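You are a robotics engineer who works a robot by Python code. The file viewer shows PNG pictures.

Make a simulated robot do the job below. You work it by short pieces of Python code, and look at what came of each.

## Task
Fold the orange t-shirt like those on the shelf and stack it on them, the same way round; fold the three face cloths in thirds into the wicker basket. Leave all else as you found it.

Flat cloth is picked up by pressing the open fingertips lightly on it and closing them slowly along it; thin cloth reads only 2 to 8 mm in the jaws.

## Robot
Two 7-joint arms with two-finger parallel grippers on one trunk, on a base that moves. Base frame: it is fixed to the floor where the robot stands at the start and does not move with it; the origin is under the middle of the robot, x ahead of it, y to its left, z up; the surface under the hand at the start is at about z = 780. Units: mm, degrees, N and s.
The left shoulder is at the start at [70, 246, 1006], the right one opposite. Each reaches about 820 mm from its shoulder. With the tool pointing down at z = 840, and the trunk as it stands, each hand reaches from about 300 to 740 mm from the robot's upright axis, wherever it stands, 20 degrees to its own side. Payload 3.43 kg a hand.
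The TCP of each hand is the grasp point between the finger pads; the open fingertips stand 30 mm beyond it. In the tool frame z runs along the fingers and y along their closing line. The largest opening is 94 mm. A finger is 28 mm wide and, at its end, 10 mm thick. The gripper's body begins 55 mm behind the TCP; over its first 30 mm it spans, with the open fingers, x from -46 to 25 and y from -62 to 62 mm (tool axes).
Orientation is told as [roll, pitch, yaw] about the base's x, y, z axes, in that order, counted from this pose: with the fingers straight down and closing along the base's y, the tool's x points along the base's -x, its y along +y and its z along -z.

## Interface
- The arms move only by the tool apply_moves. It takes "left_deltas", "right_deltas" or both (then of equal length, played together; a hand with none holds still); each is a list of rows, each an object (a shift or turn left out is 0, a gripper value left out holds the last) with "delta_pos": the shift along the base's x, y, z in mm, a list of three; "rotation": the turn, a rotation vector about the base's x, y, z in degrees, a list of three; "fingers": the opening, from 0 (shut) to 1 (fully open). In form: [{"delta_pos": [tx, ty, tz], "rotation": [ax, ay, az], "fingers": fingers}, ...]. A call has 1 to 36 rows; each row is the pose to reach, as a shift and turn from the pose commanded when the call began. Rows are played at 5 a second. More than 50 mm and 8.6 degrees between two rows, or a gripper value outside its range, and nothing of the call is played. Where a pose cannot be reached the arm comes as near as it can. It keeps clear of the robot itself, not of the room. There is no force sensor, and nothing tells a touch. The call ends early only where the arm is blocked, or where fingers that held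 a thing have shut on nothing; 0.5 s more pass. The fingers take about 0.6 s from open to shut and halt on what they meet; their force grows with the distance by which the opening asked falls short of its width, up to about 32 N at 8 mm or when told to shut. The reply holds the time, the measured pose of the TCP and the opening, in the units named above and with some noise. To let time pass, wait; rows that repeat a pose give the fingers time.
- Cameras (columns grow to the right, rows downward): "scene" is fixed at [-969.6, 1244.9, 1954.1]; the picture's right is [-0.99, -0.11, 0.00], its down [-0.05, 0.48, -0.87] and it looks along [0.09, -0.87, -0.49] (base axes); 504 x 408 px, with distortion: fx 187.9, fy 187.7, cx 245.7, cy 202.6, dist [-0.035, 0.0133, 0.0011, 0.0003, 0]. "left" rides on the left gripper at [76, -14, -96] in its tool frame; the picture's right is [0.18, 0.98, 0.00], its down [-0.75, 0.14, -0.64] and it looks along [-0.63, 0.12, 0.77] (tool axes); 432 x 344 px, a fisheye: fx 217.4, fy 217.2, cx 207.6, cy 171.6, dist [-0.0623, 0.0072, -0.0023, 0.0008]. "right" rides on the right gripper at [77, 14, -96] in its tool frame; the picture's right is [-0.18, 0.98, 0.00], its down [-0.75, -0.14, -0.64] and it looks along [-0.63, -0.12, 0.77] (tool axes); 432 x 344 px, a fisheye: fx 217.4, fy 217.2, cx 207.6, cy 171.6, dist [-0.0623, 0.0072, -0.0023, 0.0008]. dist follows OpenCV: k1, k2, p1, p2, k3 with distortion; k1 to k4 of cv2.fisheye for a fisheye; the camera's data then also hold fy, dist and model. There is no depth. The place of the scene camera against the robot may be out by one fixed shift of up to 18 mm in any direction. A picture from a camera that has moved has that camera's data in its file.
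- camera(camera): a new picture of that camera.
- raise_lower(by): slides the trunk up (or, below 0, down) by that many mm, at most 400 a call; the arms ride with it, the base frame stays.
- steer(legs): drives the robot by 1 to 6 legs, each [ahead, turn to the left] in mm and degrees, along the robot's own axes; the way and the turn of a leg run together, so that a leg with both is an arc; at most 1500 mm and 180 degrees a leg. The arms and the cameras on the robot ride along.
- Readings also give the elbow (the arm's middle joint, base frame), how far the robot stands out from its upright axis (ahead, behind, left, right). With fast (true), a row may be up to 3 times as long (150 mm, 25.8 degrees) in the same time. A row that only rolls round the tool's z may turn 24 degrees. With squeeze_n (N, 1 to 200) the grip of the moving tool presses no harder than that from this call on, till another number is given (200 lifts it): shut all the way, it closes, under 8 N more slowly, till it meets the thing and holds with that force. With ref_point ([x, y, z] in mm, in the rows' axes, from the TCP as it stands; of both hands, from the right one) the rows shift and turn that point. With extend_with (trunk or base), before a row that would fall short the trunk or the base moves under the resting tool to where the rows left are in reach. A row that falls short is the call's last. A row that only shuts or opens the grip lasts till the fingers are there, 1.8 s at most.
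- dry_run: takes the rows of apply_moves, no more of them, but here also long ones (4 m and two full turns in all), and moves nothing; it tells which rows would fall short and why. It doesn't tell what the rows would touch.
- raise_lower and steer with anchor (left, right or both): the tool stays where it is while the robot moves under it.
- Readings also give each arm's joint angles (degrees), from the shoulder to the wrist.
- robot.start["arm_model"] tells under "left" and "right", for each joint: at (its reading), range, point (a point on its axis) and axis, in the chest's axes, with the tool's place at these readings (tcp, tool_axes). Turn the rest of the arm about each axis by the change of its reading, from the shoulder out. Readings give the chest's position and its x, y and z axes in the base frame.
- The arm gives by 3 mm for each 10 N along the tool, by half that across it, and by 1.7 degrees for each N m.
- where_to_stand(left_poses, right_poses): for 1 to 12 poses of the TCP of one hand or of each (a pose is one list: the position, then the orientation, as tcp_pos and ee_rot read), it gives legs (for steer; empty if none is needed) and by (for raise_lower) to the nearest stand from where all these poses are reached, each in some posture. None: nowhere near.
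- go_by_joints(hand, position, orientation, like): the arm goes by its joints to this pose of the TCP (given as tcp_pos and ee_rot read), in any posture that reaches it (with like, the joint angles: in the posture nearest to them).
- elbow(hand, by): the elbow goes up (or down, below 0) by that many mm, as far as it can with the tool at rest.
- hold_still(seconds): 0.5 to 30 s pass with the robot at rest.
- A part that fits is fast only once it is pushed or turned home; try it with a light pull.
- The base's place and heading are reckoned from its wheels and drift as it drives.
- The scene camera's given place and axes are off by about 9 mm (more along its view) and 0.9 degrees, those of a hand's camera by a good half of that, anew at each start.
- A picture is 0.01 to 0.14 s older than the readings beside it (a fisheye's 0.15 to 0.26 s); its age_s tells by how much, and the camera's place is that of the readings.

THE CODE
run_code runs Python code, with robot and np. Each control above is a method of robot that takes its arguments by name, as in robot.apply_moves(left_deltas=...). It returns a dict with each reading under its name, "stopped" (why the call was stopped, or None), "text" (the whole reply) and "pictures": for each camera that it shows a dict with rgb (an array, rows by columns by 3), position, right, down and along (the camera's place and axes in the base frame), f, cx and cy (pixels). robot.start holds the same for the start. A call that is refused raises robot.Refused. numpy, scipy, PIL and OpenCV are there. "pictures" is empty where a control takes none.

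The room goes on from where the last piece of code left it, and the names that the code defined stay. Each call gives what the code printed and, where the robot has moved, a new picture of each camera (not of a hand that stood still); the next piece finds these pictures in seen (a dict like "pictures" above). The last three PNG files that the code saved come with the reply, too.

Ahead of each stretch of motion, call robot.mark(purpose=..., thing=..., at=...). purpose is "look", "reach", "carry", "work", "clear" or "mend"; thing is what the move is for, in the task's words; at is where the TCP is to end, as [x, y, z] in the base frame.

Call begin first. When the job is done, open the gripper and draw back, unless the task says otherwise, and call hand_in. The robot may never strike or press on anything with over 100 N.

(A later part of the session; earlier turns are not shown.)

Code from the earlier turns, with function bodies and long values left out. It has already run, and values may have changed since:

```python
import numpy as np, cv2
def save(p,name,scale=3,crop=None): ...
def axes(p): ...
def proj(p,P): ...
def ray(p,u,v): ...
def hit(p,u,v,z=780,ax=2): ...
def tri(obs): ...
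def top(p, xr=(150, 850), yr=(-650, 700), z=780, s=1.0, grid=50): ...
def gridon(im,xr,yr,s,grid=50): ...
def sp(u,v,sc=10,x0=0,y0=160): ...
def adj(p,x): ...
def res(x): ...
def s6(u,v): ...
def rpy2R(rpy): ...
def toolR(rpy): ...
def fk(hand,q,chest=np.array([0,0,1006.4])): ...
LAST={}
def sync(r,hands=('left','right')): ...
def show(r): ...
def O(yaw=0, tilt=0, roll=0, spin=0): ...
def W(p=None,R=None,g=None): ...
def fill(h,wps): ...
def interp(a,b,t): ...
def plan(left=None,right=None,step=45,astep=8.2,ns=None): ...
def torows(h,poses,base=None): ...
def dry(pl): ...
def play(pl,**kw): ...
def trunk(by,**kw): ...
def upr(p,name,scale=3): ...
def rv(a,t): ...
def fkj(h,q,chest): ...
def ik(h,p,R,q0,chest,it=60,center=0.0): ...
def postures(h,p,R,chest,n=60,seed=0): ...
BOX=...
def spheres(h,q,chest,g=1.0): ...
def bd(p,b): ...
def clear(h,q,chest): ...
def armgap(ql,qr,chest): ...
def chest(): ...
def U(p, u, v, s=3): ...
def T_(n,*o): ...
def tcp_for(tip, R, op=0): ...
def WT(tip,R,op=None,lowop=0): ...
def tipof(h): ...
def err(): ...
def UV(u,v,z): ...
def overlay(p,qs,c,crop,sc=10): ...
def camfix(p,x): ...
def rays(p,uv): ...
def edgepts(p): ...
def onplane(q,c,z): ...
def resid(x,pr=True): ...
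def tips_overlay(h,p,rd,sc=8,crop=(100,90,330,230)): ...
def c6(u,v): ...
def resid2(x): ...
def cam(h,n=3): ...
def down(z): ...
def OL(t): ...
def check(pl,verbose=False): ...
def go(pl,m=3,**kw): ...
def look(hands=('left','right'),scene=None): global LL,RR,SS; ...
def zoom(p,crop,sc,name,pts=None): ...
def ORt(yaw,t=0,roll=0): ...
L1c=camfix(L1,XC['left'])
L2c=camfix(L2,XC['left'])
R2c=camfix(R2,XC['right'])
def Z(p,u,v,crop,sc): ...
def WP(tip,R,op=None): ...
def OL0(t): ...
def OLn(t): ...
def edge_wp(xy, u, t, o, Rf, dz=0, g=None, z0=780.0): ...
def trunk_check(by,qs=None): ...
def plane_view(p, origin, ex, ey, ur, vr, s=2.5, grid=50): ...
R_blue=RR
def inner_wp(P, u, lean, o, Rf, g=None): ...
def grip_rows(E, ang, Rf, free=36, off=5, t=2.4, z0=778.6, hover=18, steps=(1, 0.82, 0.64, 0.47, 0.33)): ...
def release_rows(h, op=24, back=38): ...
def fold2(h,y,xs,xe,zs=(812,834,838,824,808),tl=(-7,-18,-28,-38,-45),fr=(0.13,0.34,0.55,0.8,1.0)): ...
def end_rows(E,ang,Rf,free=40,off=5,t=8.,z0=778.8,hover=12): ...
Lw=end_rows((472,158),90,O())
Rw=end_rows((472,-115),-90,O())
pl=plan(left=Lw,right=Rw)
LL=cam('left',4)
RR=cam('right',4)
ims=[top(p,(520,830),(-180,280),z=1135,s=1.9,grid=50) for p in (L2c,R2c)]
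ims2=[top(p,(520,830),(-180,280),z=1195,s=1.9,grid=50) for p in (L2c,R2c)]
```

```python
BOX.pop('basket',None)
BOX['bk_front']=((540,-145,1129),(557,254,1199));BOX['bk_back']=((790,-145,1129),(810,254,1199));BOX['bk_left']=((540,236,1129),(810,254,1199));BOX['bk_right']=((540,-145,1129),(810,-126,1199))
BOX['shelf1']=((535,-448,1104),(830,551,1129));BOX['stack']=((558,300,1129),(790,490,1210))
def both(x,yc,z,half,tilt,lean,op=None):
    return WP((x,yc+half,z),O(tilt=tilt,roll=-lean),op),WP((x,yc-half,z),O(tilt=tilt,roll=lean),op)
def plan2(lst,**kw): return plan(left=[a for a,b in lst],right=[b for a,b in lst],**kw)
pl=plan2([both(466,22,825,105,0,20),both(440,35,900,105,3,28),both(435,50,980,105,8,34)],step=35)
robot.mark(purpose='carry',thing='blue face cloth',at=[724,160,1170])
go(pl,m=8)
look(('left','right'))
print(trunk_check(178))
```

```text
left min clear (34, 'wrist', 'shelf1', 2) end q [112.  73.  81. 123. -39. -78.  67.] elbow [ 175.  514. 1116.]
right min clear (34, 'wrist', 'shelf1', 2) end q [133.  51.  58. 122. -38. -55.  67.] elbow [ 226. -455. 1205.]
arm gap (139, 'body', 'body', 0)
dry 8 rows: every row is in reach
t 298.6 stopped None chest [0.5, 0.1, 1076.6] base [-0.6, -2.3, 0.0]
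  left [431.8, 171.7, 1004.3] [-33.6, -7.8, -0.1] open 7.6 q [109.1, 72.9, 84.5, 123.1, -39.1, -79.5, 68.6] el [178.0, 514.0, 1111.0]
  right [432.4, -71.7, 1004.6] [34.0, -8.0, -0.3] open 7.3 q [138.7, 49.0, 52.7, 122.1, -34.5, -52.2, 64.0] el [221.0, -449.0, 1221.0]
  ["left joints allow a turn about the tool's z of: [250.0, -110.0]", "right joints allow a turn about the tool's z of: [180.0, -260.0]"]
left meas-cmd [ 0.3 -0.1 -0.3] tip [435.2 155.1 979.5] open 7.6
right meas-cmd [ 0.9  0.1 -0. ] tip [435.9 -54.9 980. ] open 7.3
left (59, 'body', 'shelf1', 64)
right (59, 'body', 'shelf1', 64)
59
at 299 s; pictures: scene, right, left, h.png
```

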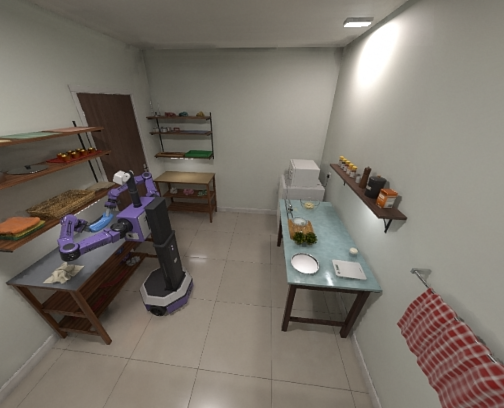

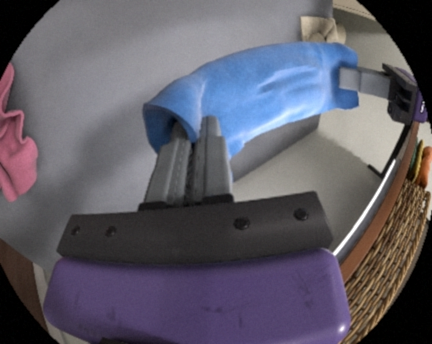

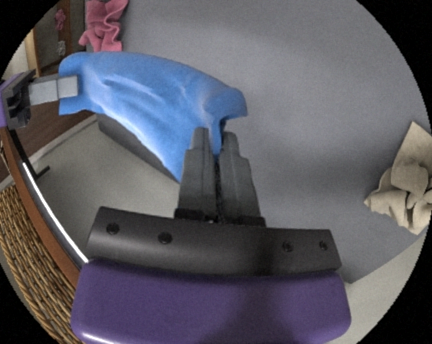

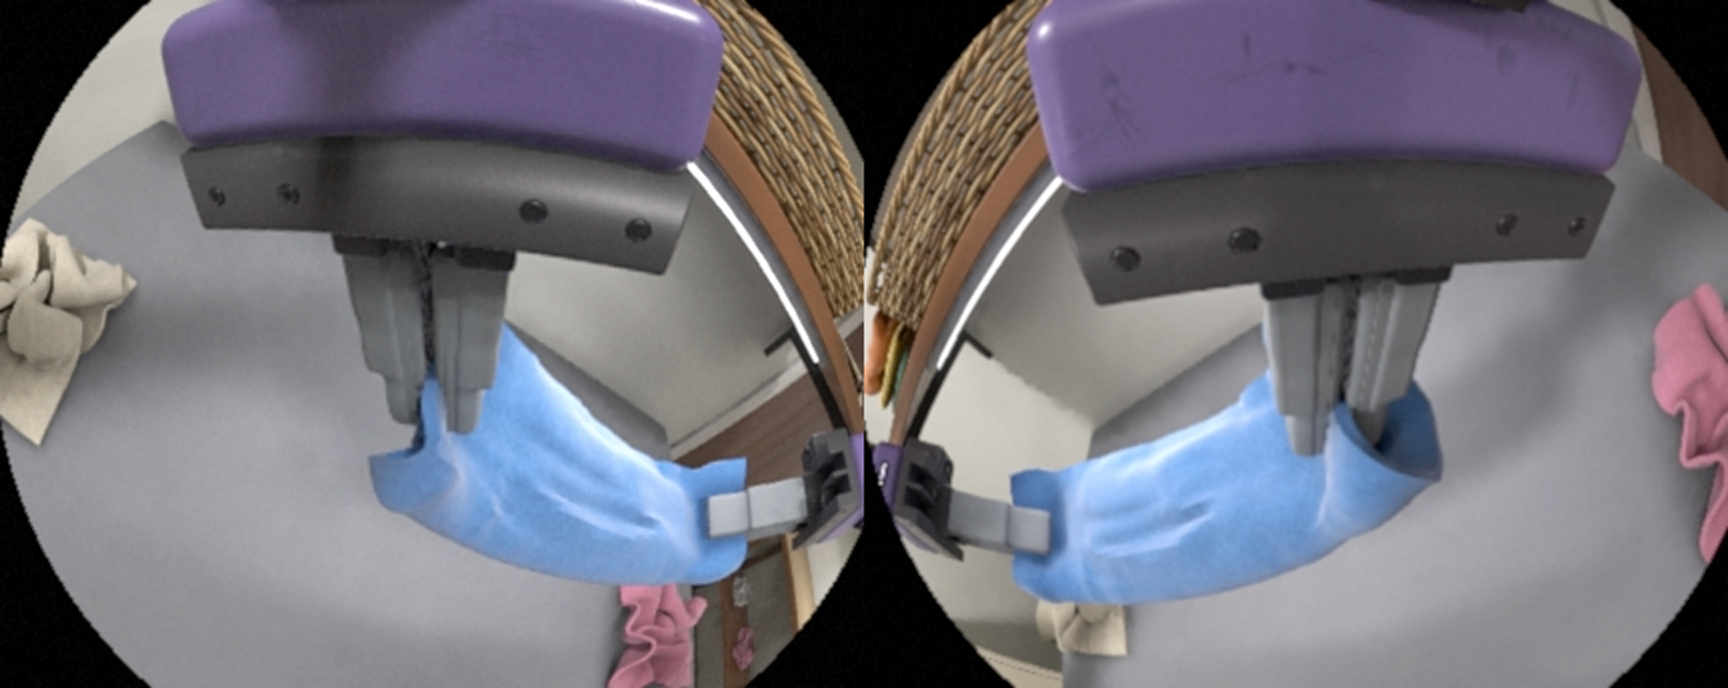

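```python
trunk(178)
LL=cam('left',3);RR=cam('right',3)
a=plane_view(LL,(0,50,0),(1,0,0),(0,0,1),(350,530),(1080,1220),s=4,grid=20);b=plane_view(RR,(0,50,0),(1,0,0),(0,0,1),(350,530),(1080,1220),s=4,grid=20)
save(np.hstack([a,b]),'t.png',1)
zoom(LL,(170,140,400,320),4,'a.png');zoom(RR,(50,160,300,320),4,'b.png')
```

```text
t 301.4 stopped None chest [0.2, 0.0, 1254.9] base [-0.6, -2.3, 0.0]
  left [431.4, 171.5, 1181.3] [-34.0, -7.9, 0.1] open 7.6 q [108.6, 73.2, 84.7, 123.3, -39.3, -79.0, 68.2] el [177.0, 515.0, 1288.0]
  right [432.1, -71.6, 1181.1] [34.1, -8.0, -0.3] open 7.3 q [138.0, 49.2, 53.1, 122.2, -35.1, -52.2, 64.3] el [222.0, -450.0, 1397.0]
at 301 s; pictures: scene, right, left, t.png, a.png, b.png
```

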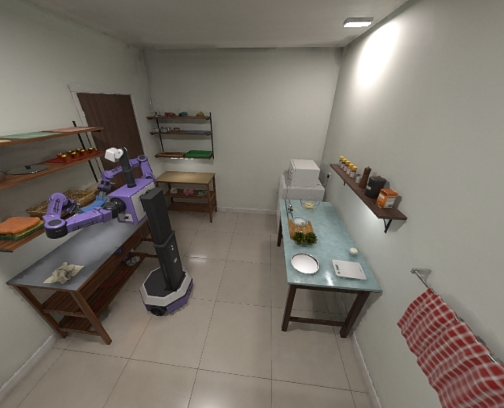

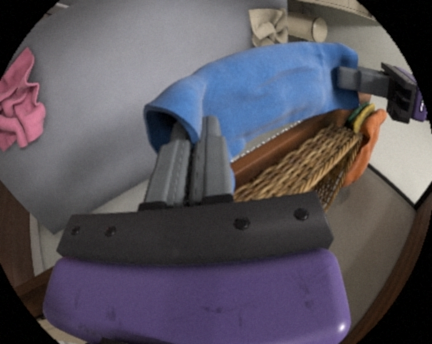

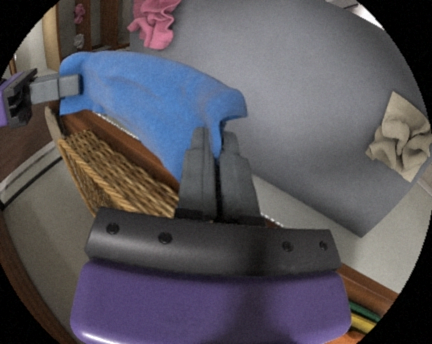

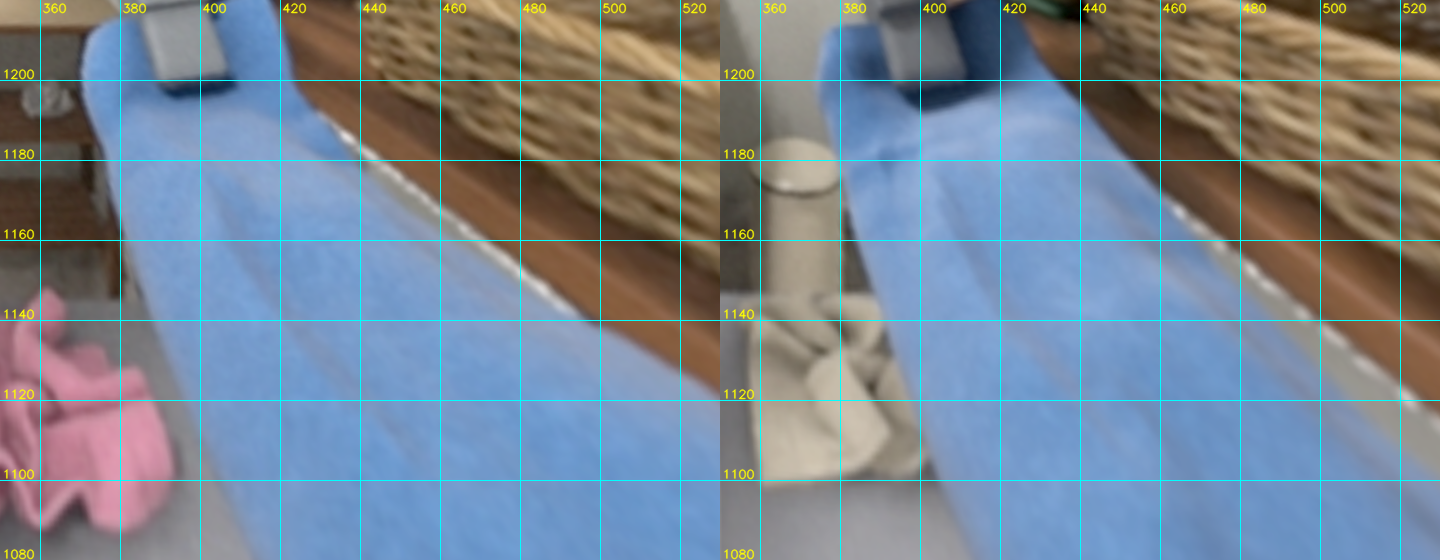

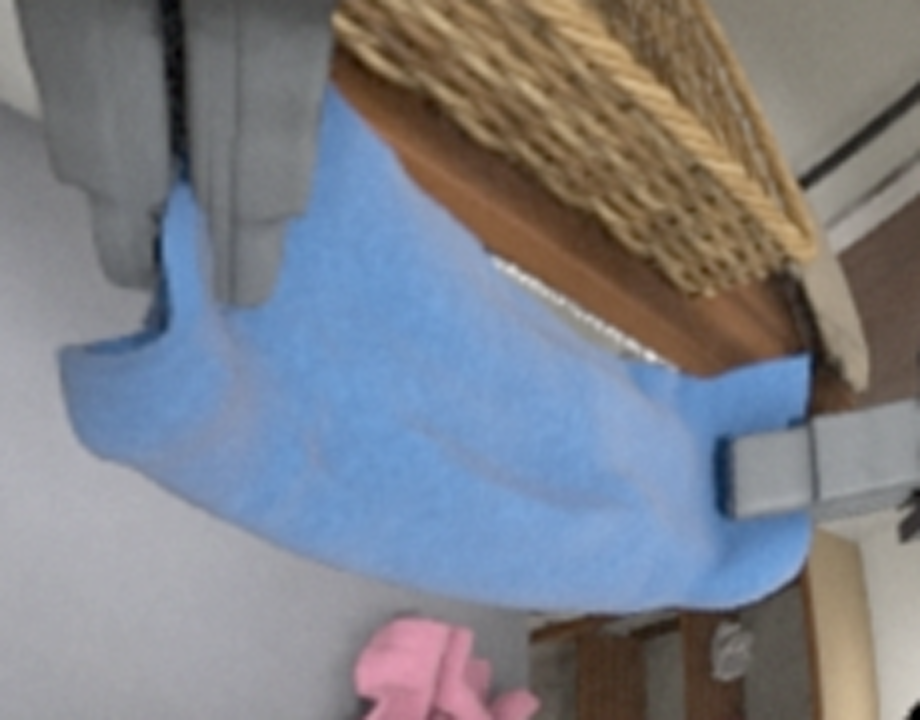

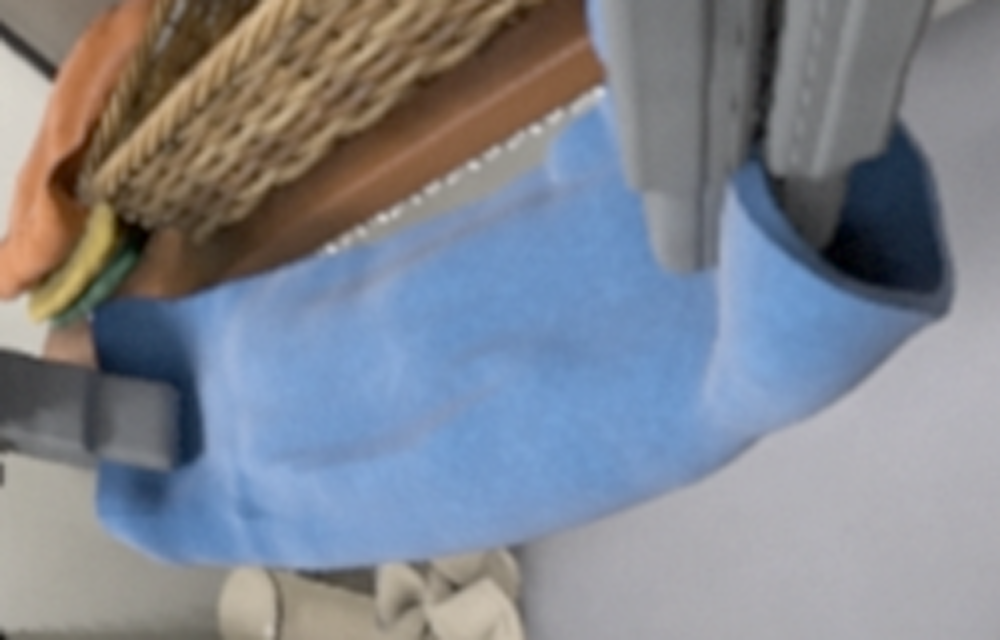

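```python
yc=54
lst=[both(460,yc,1235,105,16,40),both(520,yc,1257,105,22,45),both(610,yc,1252,105,24,43),both(690,yc,1215,105,25,32),both(728,yc,1178,105,25,20)]
pl=plan2(lst,step=35);print(len(pl['left']))
go(pl,m=4)
look(('left','right'))
save(np.hstack([top(LL,(520,830),(-180,280),z=1140,s=1.9,grid=50),top(RR,(520,830),(-180,280),z=1140,s=1.9,grid=50)]),'t.png',1)
```

```text
13
left min clear (7, 'wrist', 'shelf2', 7) end q [109.  27.  73.  55. -42. -74.  40.] elbow [ 328.  354. 1335.]
right min clear (7, 'wrist', 'shelf2', 7) end q [112.  12.  64.  49. -36. -69.  45.] elbow [ 342. -280. 1352.]
arm gap (148, 'body', 'body', 12)
dry 13 rows: every row is in reach
t 304.6 stopped None chest [0.2, -0.0, 1255.5] base [-0.6, -2.3, 0.0]
  left [716.5, 169.0, 1204.5] [-20.4, -24.9, -0.1] open 7.3 q [105.3, 27.9, 81.2, 54.5, -47.4, -77.9, 42.3] el [331.0, 356.0, 1322.0]
  right [715.9, -60.8, 1204.5] [20.4, -24.8, -0.1] open 7.0 q [115.1, 10.3, 57.1, 48.5, -28.1, -66.3, 41.4] el [339.0, -274.0, 1364.0]
  ["left joints allow a turn about the tool's z of: [220.0, -160.0]", "right joints allow a turn about the tool's z of: [150.0, -220.0]"]
left meas-cmd [ 0.4 -0.3  1. ] tip [ 728.3  158.5 1179. ] open 7.3
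right meas-cmd [-0.2  0.5  1. ] tip [ 727.7  -50.4 1179. ] open 7.0
at 305 s; pictures: scene, right, left, h.png, t.png
```

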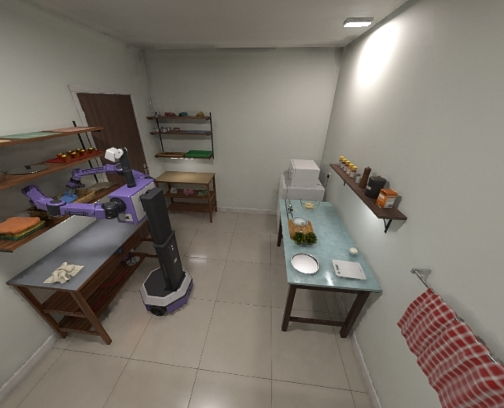

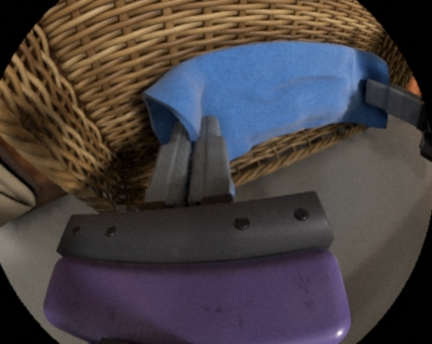

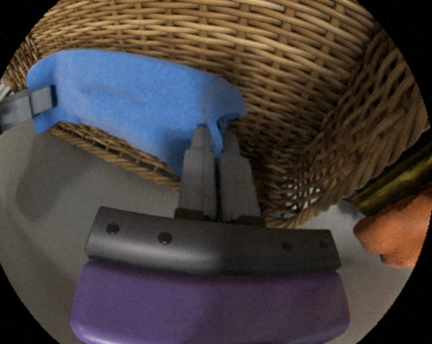

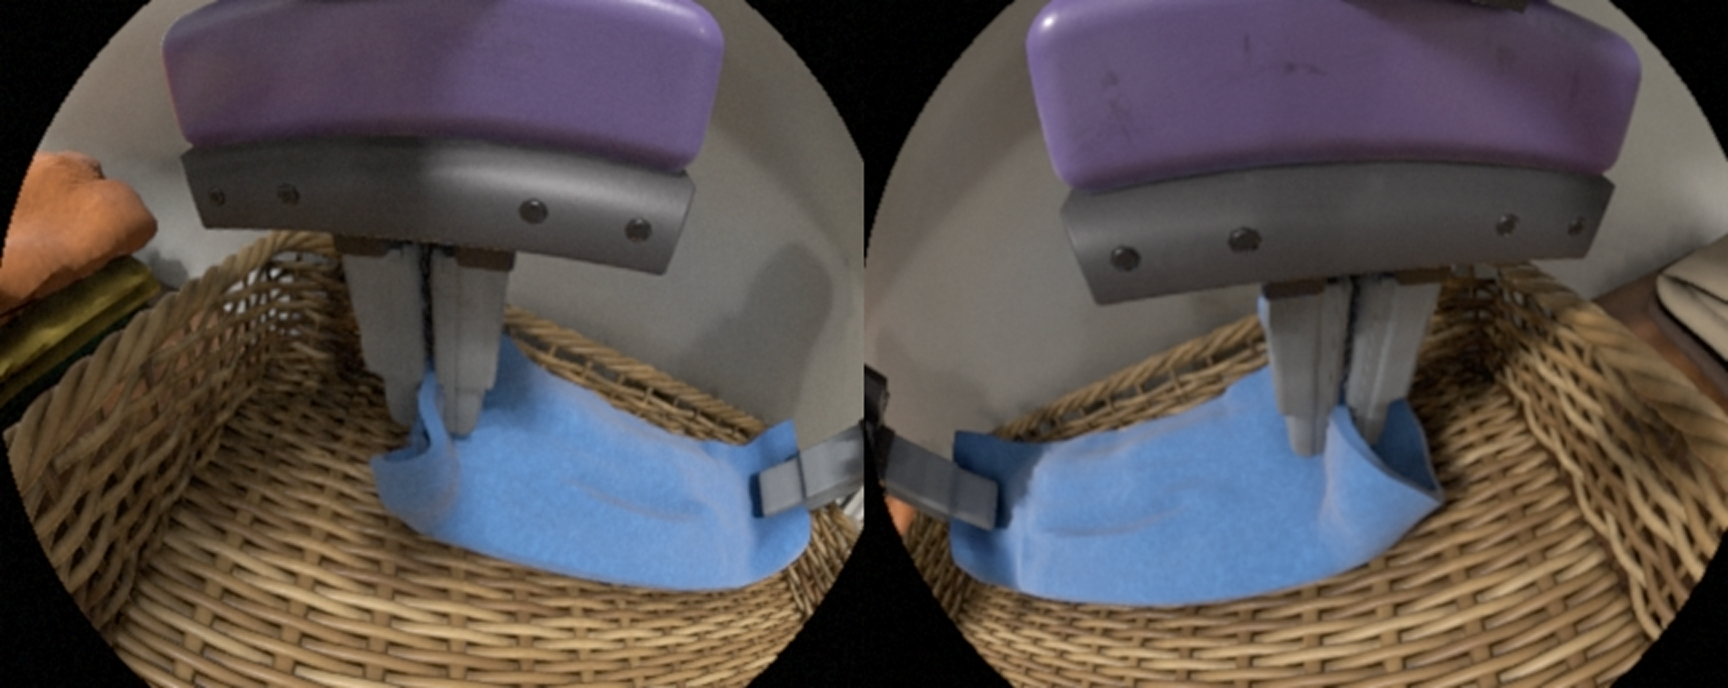

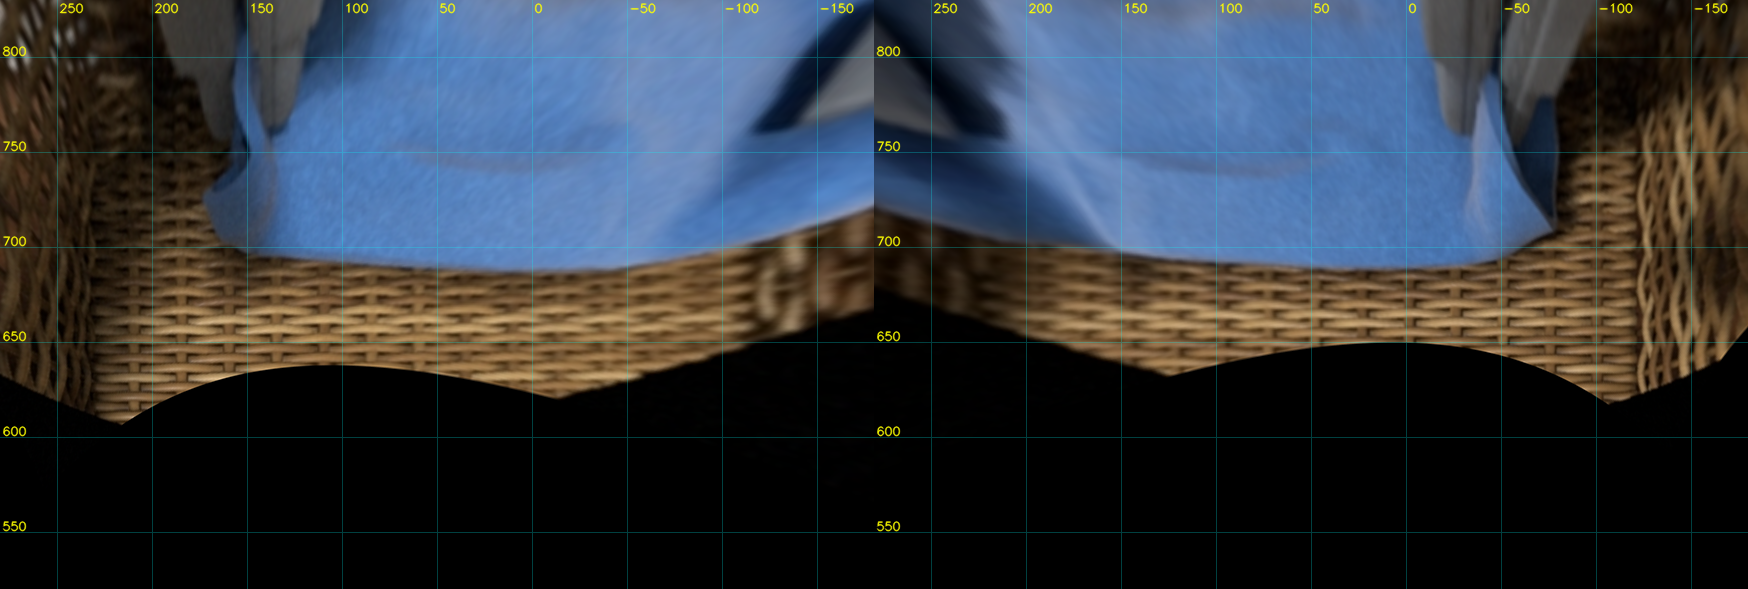

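```python
def ncc_z(xr,yr,zs,A,B):
    out=[]
    for z in zs:
        X,Y=np.meshgrid(np.arange(*xr,1.),np.arange(*yr,1.));P=np.stack([X,Y,0*X+z],-1).reshape(-1,3)
        g=[]
        for p in (A,B):
            uv=proj(p,P).reshape(X.shape+(2,)).astype(np.float32);im=cv2.remap(p['rgb'].mean(2).astype(np.float32),uv[...,0],uv[...,1],cv2.INTER_LINEAR)
            im=cv2.GaussianBlur(im,(0,0),1.5)-cv2.GaussianBlur(im,(0,0),10);g.append(im/np.linalg.norm(im))
        out.append((int(z),round(float((g[0]*g[1]).sum()),2)))
    return out
print(ncc_z((652,680),(0,110),range(1126,1150,1),LL,RR))
for t in (16,18,20):
    l=both(733,yc,1154,105,t,12);print(t,[ik(h,w['p'],w['R'],np.array(LAST[h+'_joint angles']),chest())[0].round() for h,w in zip(('left','right'),l)])
```

```text
[(1126, 0.18), (1127, 0.3), (1128, 0.4), (1129, 0.48), (1130, 0.51), (1131, 0.53), (1132, 0.54), (1133, 0.55), (1134, 0.53), (1135, 0.45), (1136, 0.33), (1137, 0.22), (1138, 0.17), (1139, 0.18), (1140, 0.18), (1141, 0.19), (1142, 0.2), (1143, 0.26), (1144, 0.33), (1145, 0.41), (1146, 0.41), (1147, 0.37), (1148, 0.29), (1149, 0.26)]
16 [array([104.,  14.,  78.,  34., -42., -92.,  45.]), array([104.,  -8.,  57.,  13., -19., -91.,  44.])]
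18 [array([104.,  17.,  78.,  40., -45., -89.,  46.]), array([107.,  -4.,  56.,  23., -22., -85.,  45.])]
20 [array([105.,  20.,  77.,  45., -47., -85.,  47.]), array([110.,  -0.,  55.,  32., -25., -79.,  45.])]
at 305 s; pictures: none, as the robot has not moved
```

```python
lst=[both(734,yc,1153,106,21,13),both(734,yc,1151,116,21,13,30),both(728,yc,1172,126,22,13,30),both(700,yc,1212,128,25,22,34)]
pl=plan2(lst,step=25);print(len(pl['left']))
go(pl,m=3)
look(('left','right'))
save(np.hstack([top(LL,(520,830),(-180,280),z=1146,s=1.9,grid=50),top(RR,(520,830),(-180,280),z=1146,s=1.9,grid=50)]),'t.png',1)
```

```text
5
left min clear (9, 'body', 'bk_left', 1) end q [111.  36.  79.  64. -43. -79.  44.] elbow [ 308.  391. 1340.]
right min clear (9, 'body', 'bk_right', 1) end q [121.  19.  58.  61. -30. -66.  44.] elbow [ 319. -317. 1388.]
arm gap (124, 'body', 'body', 0)
dry 5 rows: every row is in reach
t 306.8 stopped None chest [0.3, 0.2, 1255.5] base [-0.6, -2.3, 0.0]
  left [688.0, 194.1, 1238.6] [-22.0, -25.1, -0.1] open 34.3 q [109.0, 36.0, 82.4, 63.7, -45.5, -80.9, 44.9] el [309.0, 393.0, 1334.0]
  right [687.8, -85.4, 1238.7] [22.0, -25.2, -0.1] open 34.0 q [121.6, 19.3, 58.3, 61.2, -29.9, -65.8, 43.8] el [318.0, -318.0, 1389.9]
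  ["left joints allow a turn about the tool's z of: [230.0, -170.0]", "right joints allow a turn about the tool's z of: [160.0, -230.0]"]
left meas-cmd [-0.2  0.9  1.4] tip [ 699.8  182.8 1213.4] open 34.3
right meas-cmd [-0.4 -0.2  1.5] tip [ 699.7  -74.2 1213.5] open 34.0
at 307 s; pictures: scene, right, left, h.png, t.png
```

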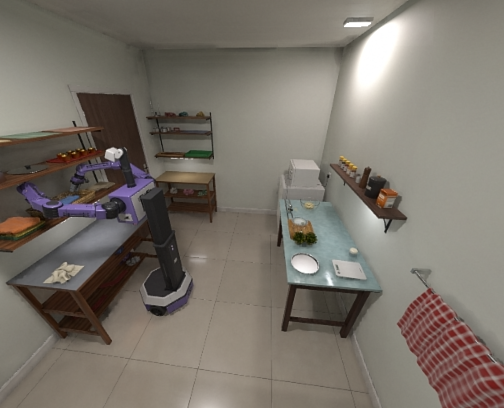

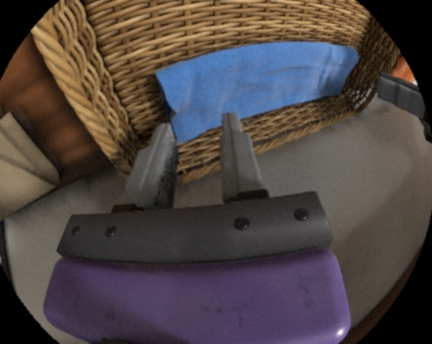

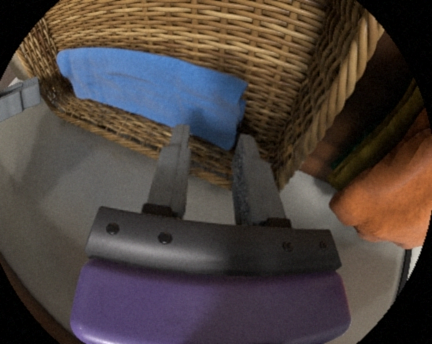

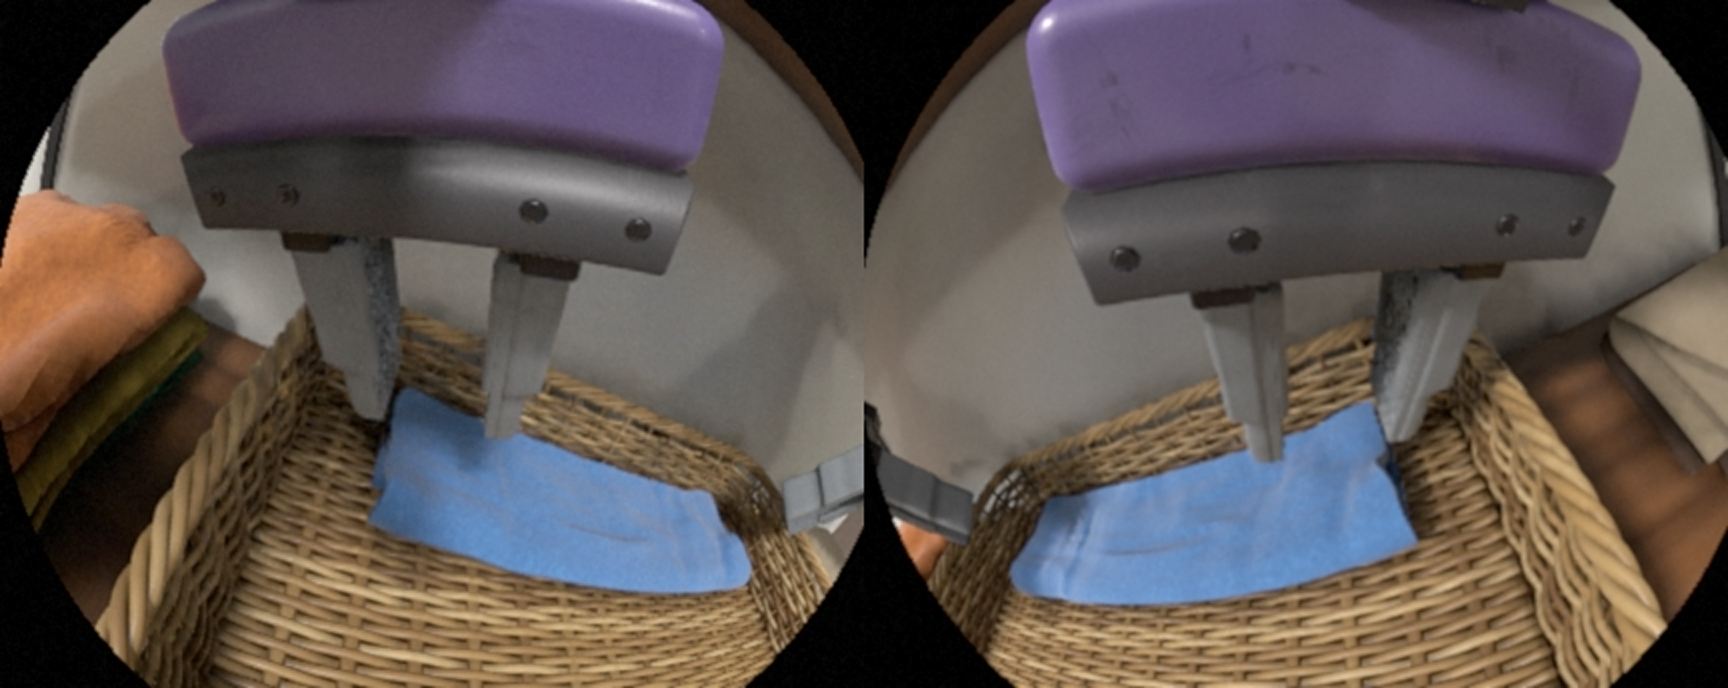

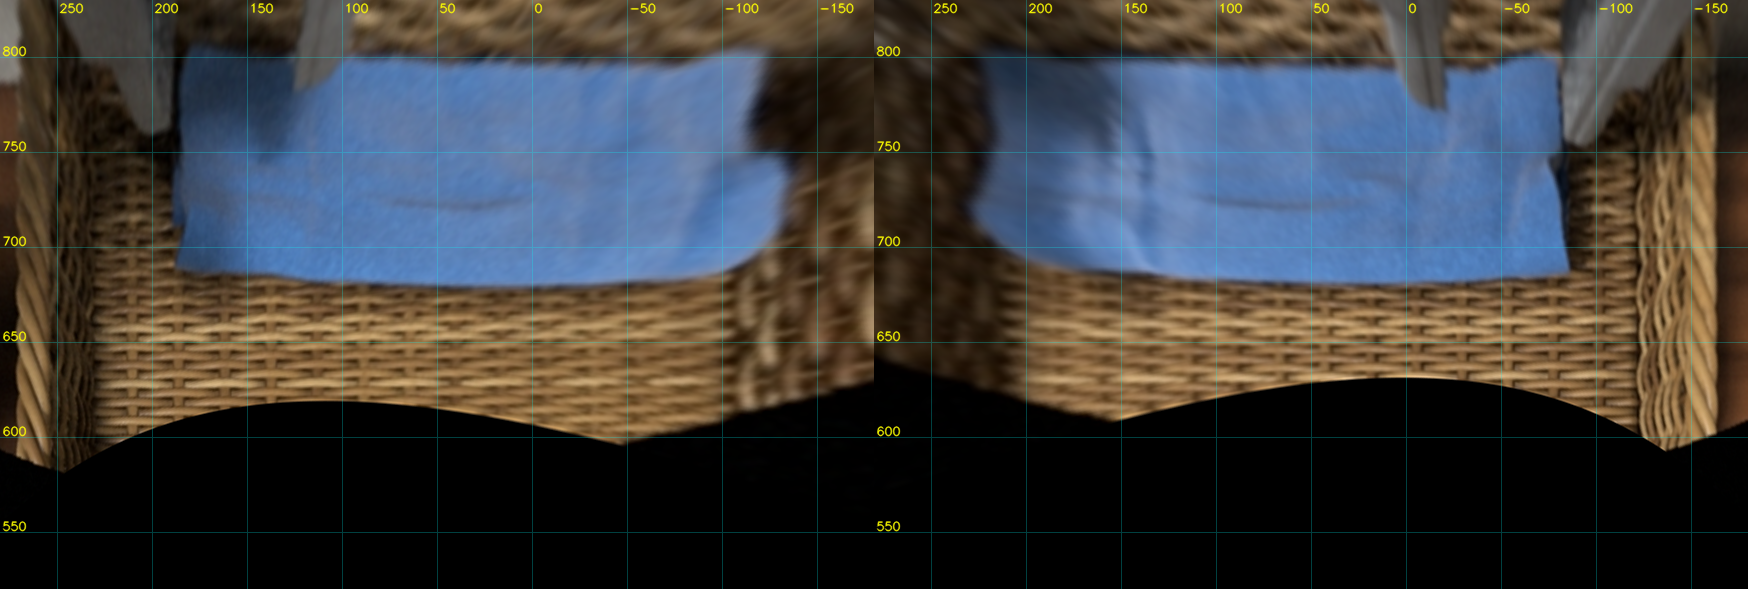

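```python
a=top(R_blue,(270,540),(-450,-170),z=785,s=3.2,grid=50)
save(a,'t.png',1)
for cz in (1000,1077,1150):
  ch=np.array([0,0,cz])
  for nm,R,tip in [('x-close lean0',O(spin=-90),(320,-226,782)),('x-close lean10',O(roll=-10,spin=-90),(320,-226,782)),('x-close lean20',O(roll=-20,spin=-90),(320,-226,782)),('y-close',O(roll=-3),(320,-228,782)),('y-close -150',O(roll=-3),(320,-170,782))]:
    w=WP(tip,R);ps=postures('left',w['p'],R,ch,n=12)
    print(cz,nm,len(ps),[np.round(p[1] if isinstance(p,tuple) else p) for p in ps[:2]])
```

```text
1000 x-close lean0 4 [array([  89.,  -22.,   91.,   74.,  -55., -111.,   42.]), array([ 78., -23.,  99.,  74.,  32., 124., 142.])]
1000 x-close lean10 6 [array([ 89., -14.,  91.,  85., -63., -97.,  39.]), array([ 88., -14.,  91.,  85., -64., -98.,  39.])]
1000 x-close lean20 6 [array([ 88.,  -7.,  89.,  94., -72., -83.,  35.]), array([102.,  -8.,  80.,  94., -64., -68.,  30.])]
1000 y-close 5 [array([  68.,  -23.,  106.,   77.,   14.,  133., -136.]), array([113., -23.,  74.,  77., -39., -82., 116.])]
1000 y-close -150 5 [array([  63.,  -13.,  109.,   92.,    6.,  143., -141.]), array([122., -14.,  69.,  92., -37., -71., 112.])]
1077 x-close lean0 4 [array([  71.,  -22.,   91.,   72.,  -72., -113.,   41.]), array([ 61., -23.,  99.,  72.,  14., 125., 136.])]
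1077 x-close lean10 6 [array([  72.,  -14.,   91.,   83.,  -79., -100.,   37.]), array([ 82., -15.,  83.,  83., -73., -88.,  35.])]
1077 x-close lean20 6 [array([ 72.,  -6.,  89.,  92., -86., -85.,  33.]), array([ 57.,  -8., 100.,  92.,  25., 100., 152.])]
1077 y-close 6 [array([  51.,  -23.,  107.,   75.,   -3.,  131., -142.]), array([ 95., -23.,  74.,  75., -57., -84., 120.])]
1077 y-close -150 6 [array([  51.,  -11.,  106.,   91.,   -1.,  135., -142.]), array([ 112.,  -17.,   63.,   91.,   96.,   65., -101.])]
1150 x-close lean0 4 [array([  56.,  -23.,   93.,   67.,  -89., -112.,   34.]), array([  53.,  -23.,   96.,   67.,  -91., -115.,   34.])]
1150 x-close lean10 6 [array([ 57., -14.,  91.,  78., -93., -99.,  31.]), array([ 50., -15.,  98.,  78.,  15., 106., 144.])]
1150 x-close lean20 6 [array([ 59.,  -6.,  88.,  86., -98., -83.,  27.]), array([ 50.,  -7.,  96.,  86.,  23.,  91., 152.])]
1150 y-close 6 [array([  42.,  -22.,  105.,   70.,   -5.,  121., -141.]), array([  41.,  -23.,  106.,   70.,   -6.,  121., -141.])]
1150 y-close -150 6 [array([  49.,   -9.,   99.,   86.,    7.,  119., -133.]), array([  45.,   -9.,  101.,   86.,    2.,  122., -136.])]
at 307 s; pictures: t.png
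```

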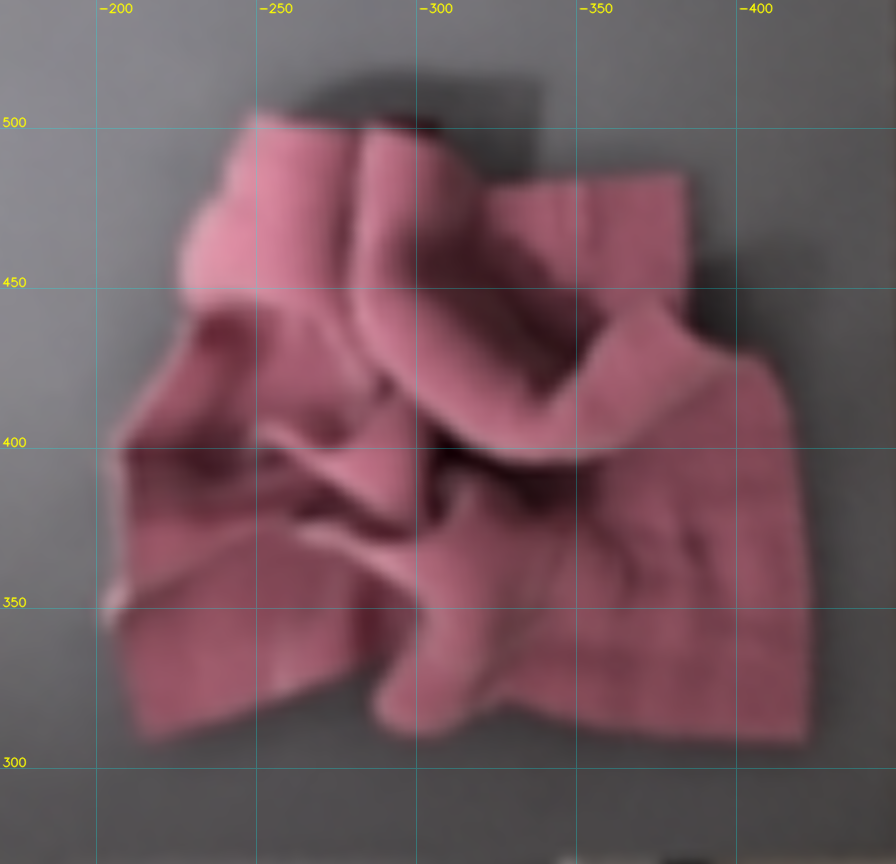

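```python
lst=[both(620,yc,1240,128,28,38,38),both(500,yc-20,1238,122,24,34,38)]
Lw=[a for a,b in lst]+[WP((400,-60,1130),O(tilt=10,roll=-20,spin=-40),38),WP((328,-212,1022),O(tilt=0,roll=-12,spin=-70),38)]
Rw=[b for a,b in lst]+[WP((400,-265,1130),O(tilt=10,roll=14,spin=50),38),WP((326,-404,1022),O(tilt=0,roll=2,spin=90),38)]
pl=plan(left=Lw,right=Rw,step=48,astep=8.4);print(len(pl['left']))
robot.mark(purpose='reach',thing='pink face cloth',at=[342,-220,812])
go(pl,m=5)
if trunk_check(-178)>20: trunk(-178)
look(('left','right'))
save(np.hstack([top(LL,(270,540),(-450,-170),z=784,s=3,grid=50),top(RR,(270,540),(-450,-170),z=784,s=3,grid=50)]),'t.png',1)
```

```text
16
left min clear (10, 'wrist', 'shelf2', 0) end q [103. -11.  78.  89. -57. -76.  49.] elbow [ 343.  161. 1311.]
right min clear (10, 'wrist', 'shelf2', 0) end q [ 117.  109.   64.  133.  -56. -116.  -25.] elbow [  12. -528. 1212.]
arm gap (105, 'body', 'body', 14)
dry 16 rows: every row is in reach
t 310.6 stopped None chest [0.1, 0.2, 1255.7] base [-0.6, -2.3, 0.0]
  left [327.3, -205.3, 1052.1] [-3.9, -11.2, -69.8] open 38.3 q [100.6, -11.0, 79.8, 89.3, -59.1, -78.5, 51.0] el [345.0, 163.0, 1302.0]
  right [325.5, -404.6, 1053.5] [-0.3, -2.0, 90.0] open 38.1 q [142.4, 117.1, 44.4, 133.5, -51.9, -134.1, -16.3] el [18.0, -512.9, 1153.0]
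  ["left joints allow a turn about the tool's z of: [230.0, -130.0]", "right joints allow a turn about the tool's z of: [200.0, -170.0]"]
left meas-cmd [-0.7  0.5  0.8] tip [ 327.4 -211.5 1022.7] open 38.3
right meas-cmd [-0.5  0.4  1.5] tip [ 325.7 -403.6 1023.5] open 38.1
left (132, 'body', 'shelf1', -51)
right (143, 'body', 'shelf1', -51)
t 313.2 stopped None chest [-0.1, -0.2, 1077.4] base [-0.6, -2.3, 0.0]
  left [327.6, -206.0, 875.4] [-3.9, -11.3, -69.7] open 38.3 q [100.8, -10.9, 79.9, 89.3, -58.9, -78.4, 50.9] el [345.0, 163.0, 1125.0]
  right [325.7, -405.6, 875.5] [-0.2, -1.9, 90.1] open 38.1 q [141.4, 116.4, 45.1, 133.4, -52.0, -133.3, -16.7] el [18.0, -515.0, 978.0]
at 313 s; pictures: scene, right, left, h.png, t.png
```

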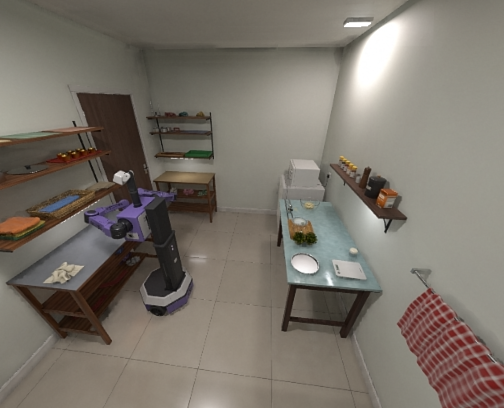

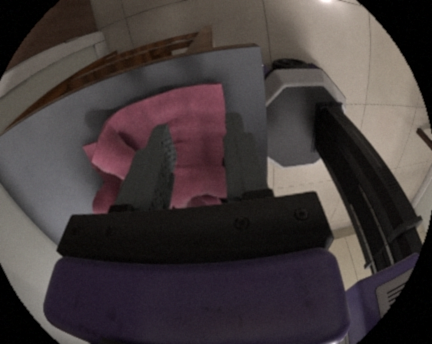

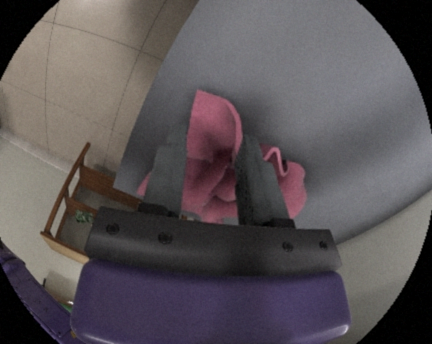

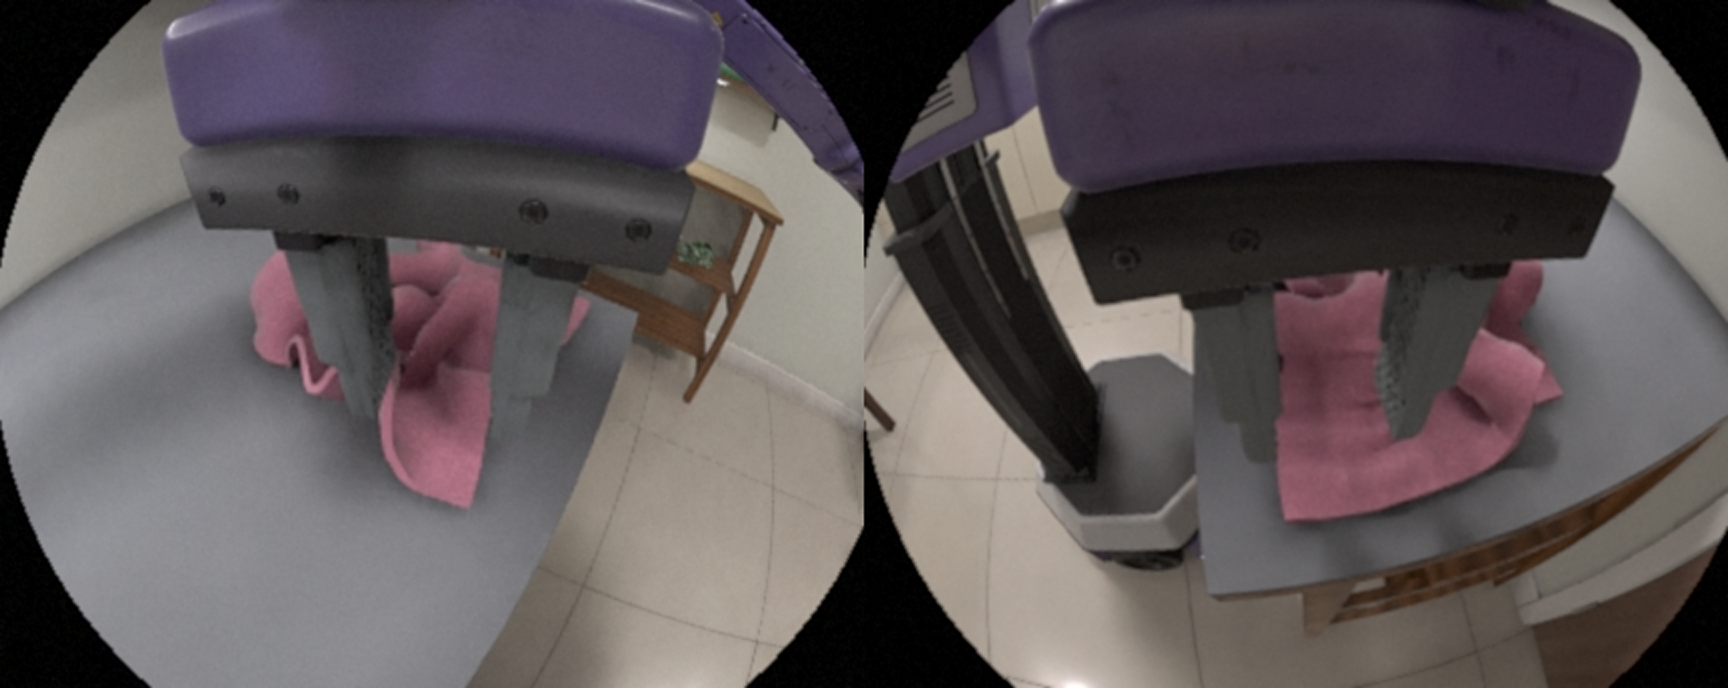

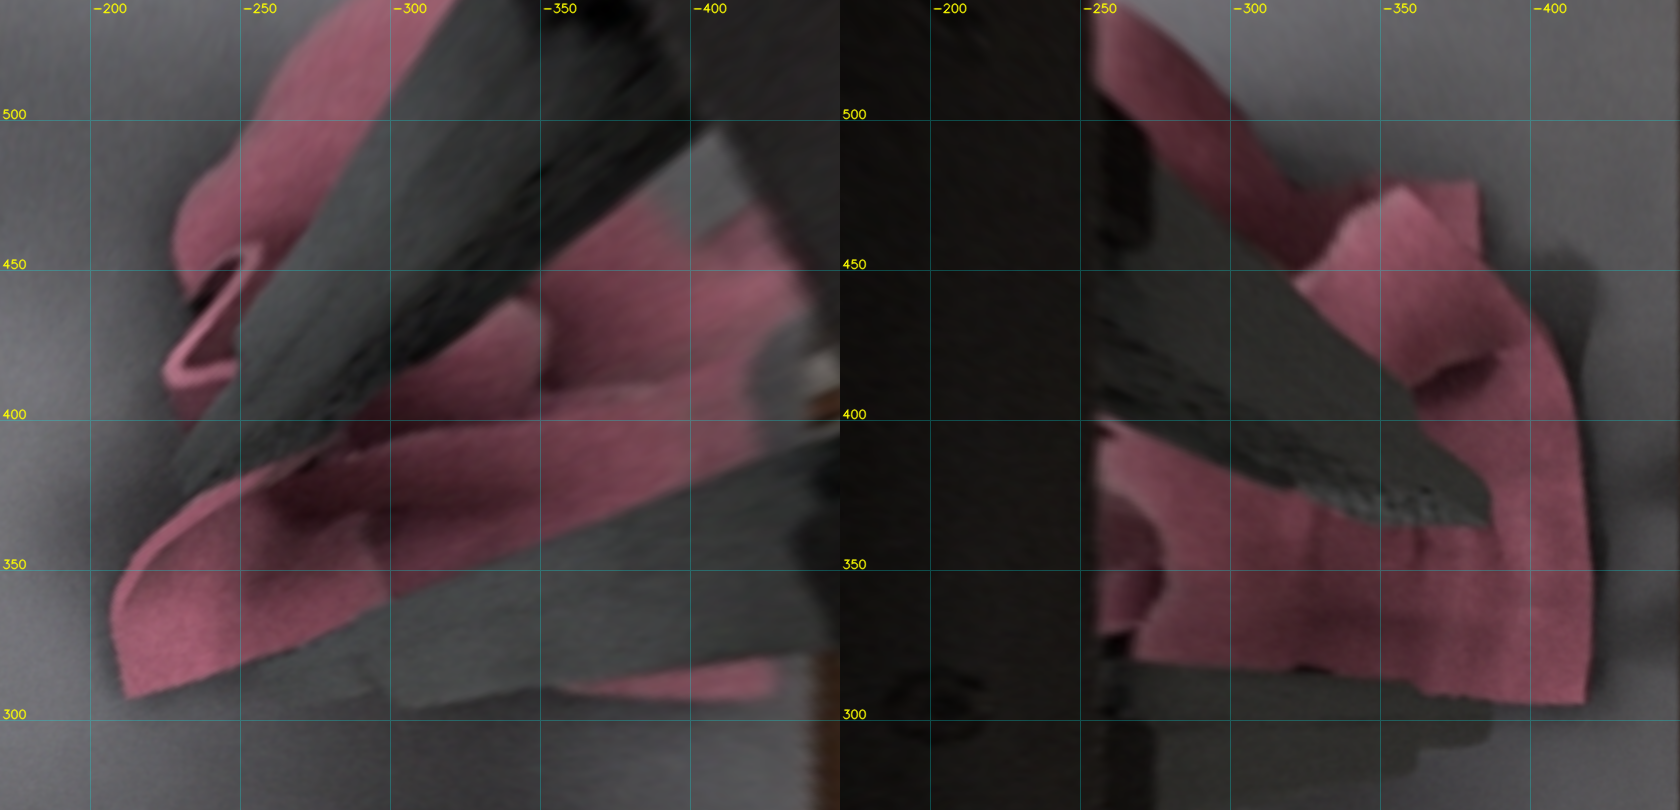

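```python
Lw=grip_rows((312,-227),197,O(roll=-3.5,spin=-73),free=29,off=6,t=2.2,z0=779.4,hover=22)
Rw=grip_rows((307,-402),182,O(spin=92),free=30,off=6,z0=779.0,hover=22)
pl=plan(left=Lw,right=Rw);print(len(pl['left']))
go(pl,m=5)
LL=cam('left',4);RR=cam('right',4)
zoom(LL,(130,130,310,290),5,'a.png');zoom(RR,(150,130,330,290),5,'b.png')
```

```text
8
left min clear (79, 'body', 'table', 6) end q [ 88. -20.  79.  76. -65. -91.  50.] elbow [ 332.  121. 1064.]
right min clear (79, 'body', 'table', 4) end q [ 119.  109.   50.  132.  -74. -102.  -33.] elbow [  16. -528. 1027.]
arm gap (65, 'wrist', 'wrist', 1)
dry 8 rows: every row is in reach
t 315.8 stopped None chest [-2.5, 0.5, 1078.1] base [-0.6, -2.3, 0.0]
  left [333.5, -217.6, 813.6] [0.8, -3.3, -73.3] open 0.0 q [96.1, -21.5, 72.7, 75.9, -57.5, -82.8, 46.0] el [328.0, 114.0, 1097.0]
  right [331.4, -400.5, 813.3] [-2.2, -0.1, 92.2] open 6.5 q [147.4, 124.4, 30.1, 132.3, -71.9, -126.8, -26.5] el [10.0, -494.0, 937.0]
  ["left joints allow a turn about the tool's z of: [230.0, -30.0]", "right joints allow a turn about the tool's z of: [200.0, -160.0]"]
left meas-cmd [-3.1  0.   2.3] tip [ 334.4 -219.1  783.7] open 0.0
right meas-cmd [-2.3  0.6  2.4] tip [ 332.5 -400.4  783.3] open 6.5
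at 316 s; pictures: scene, right, left, a.png, b.png
```

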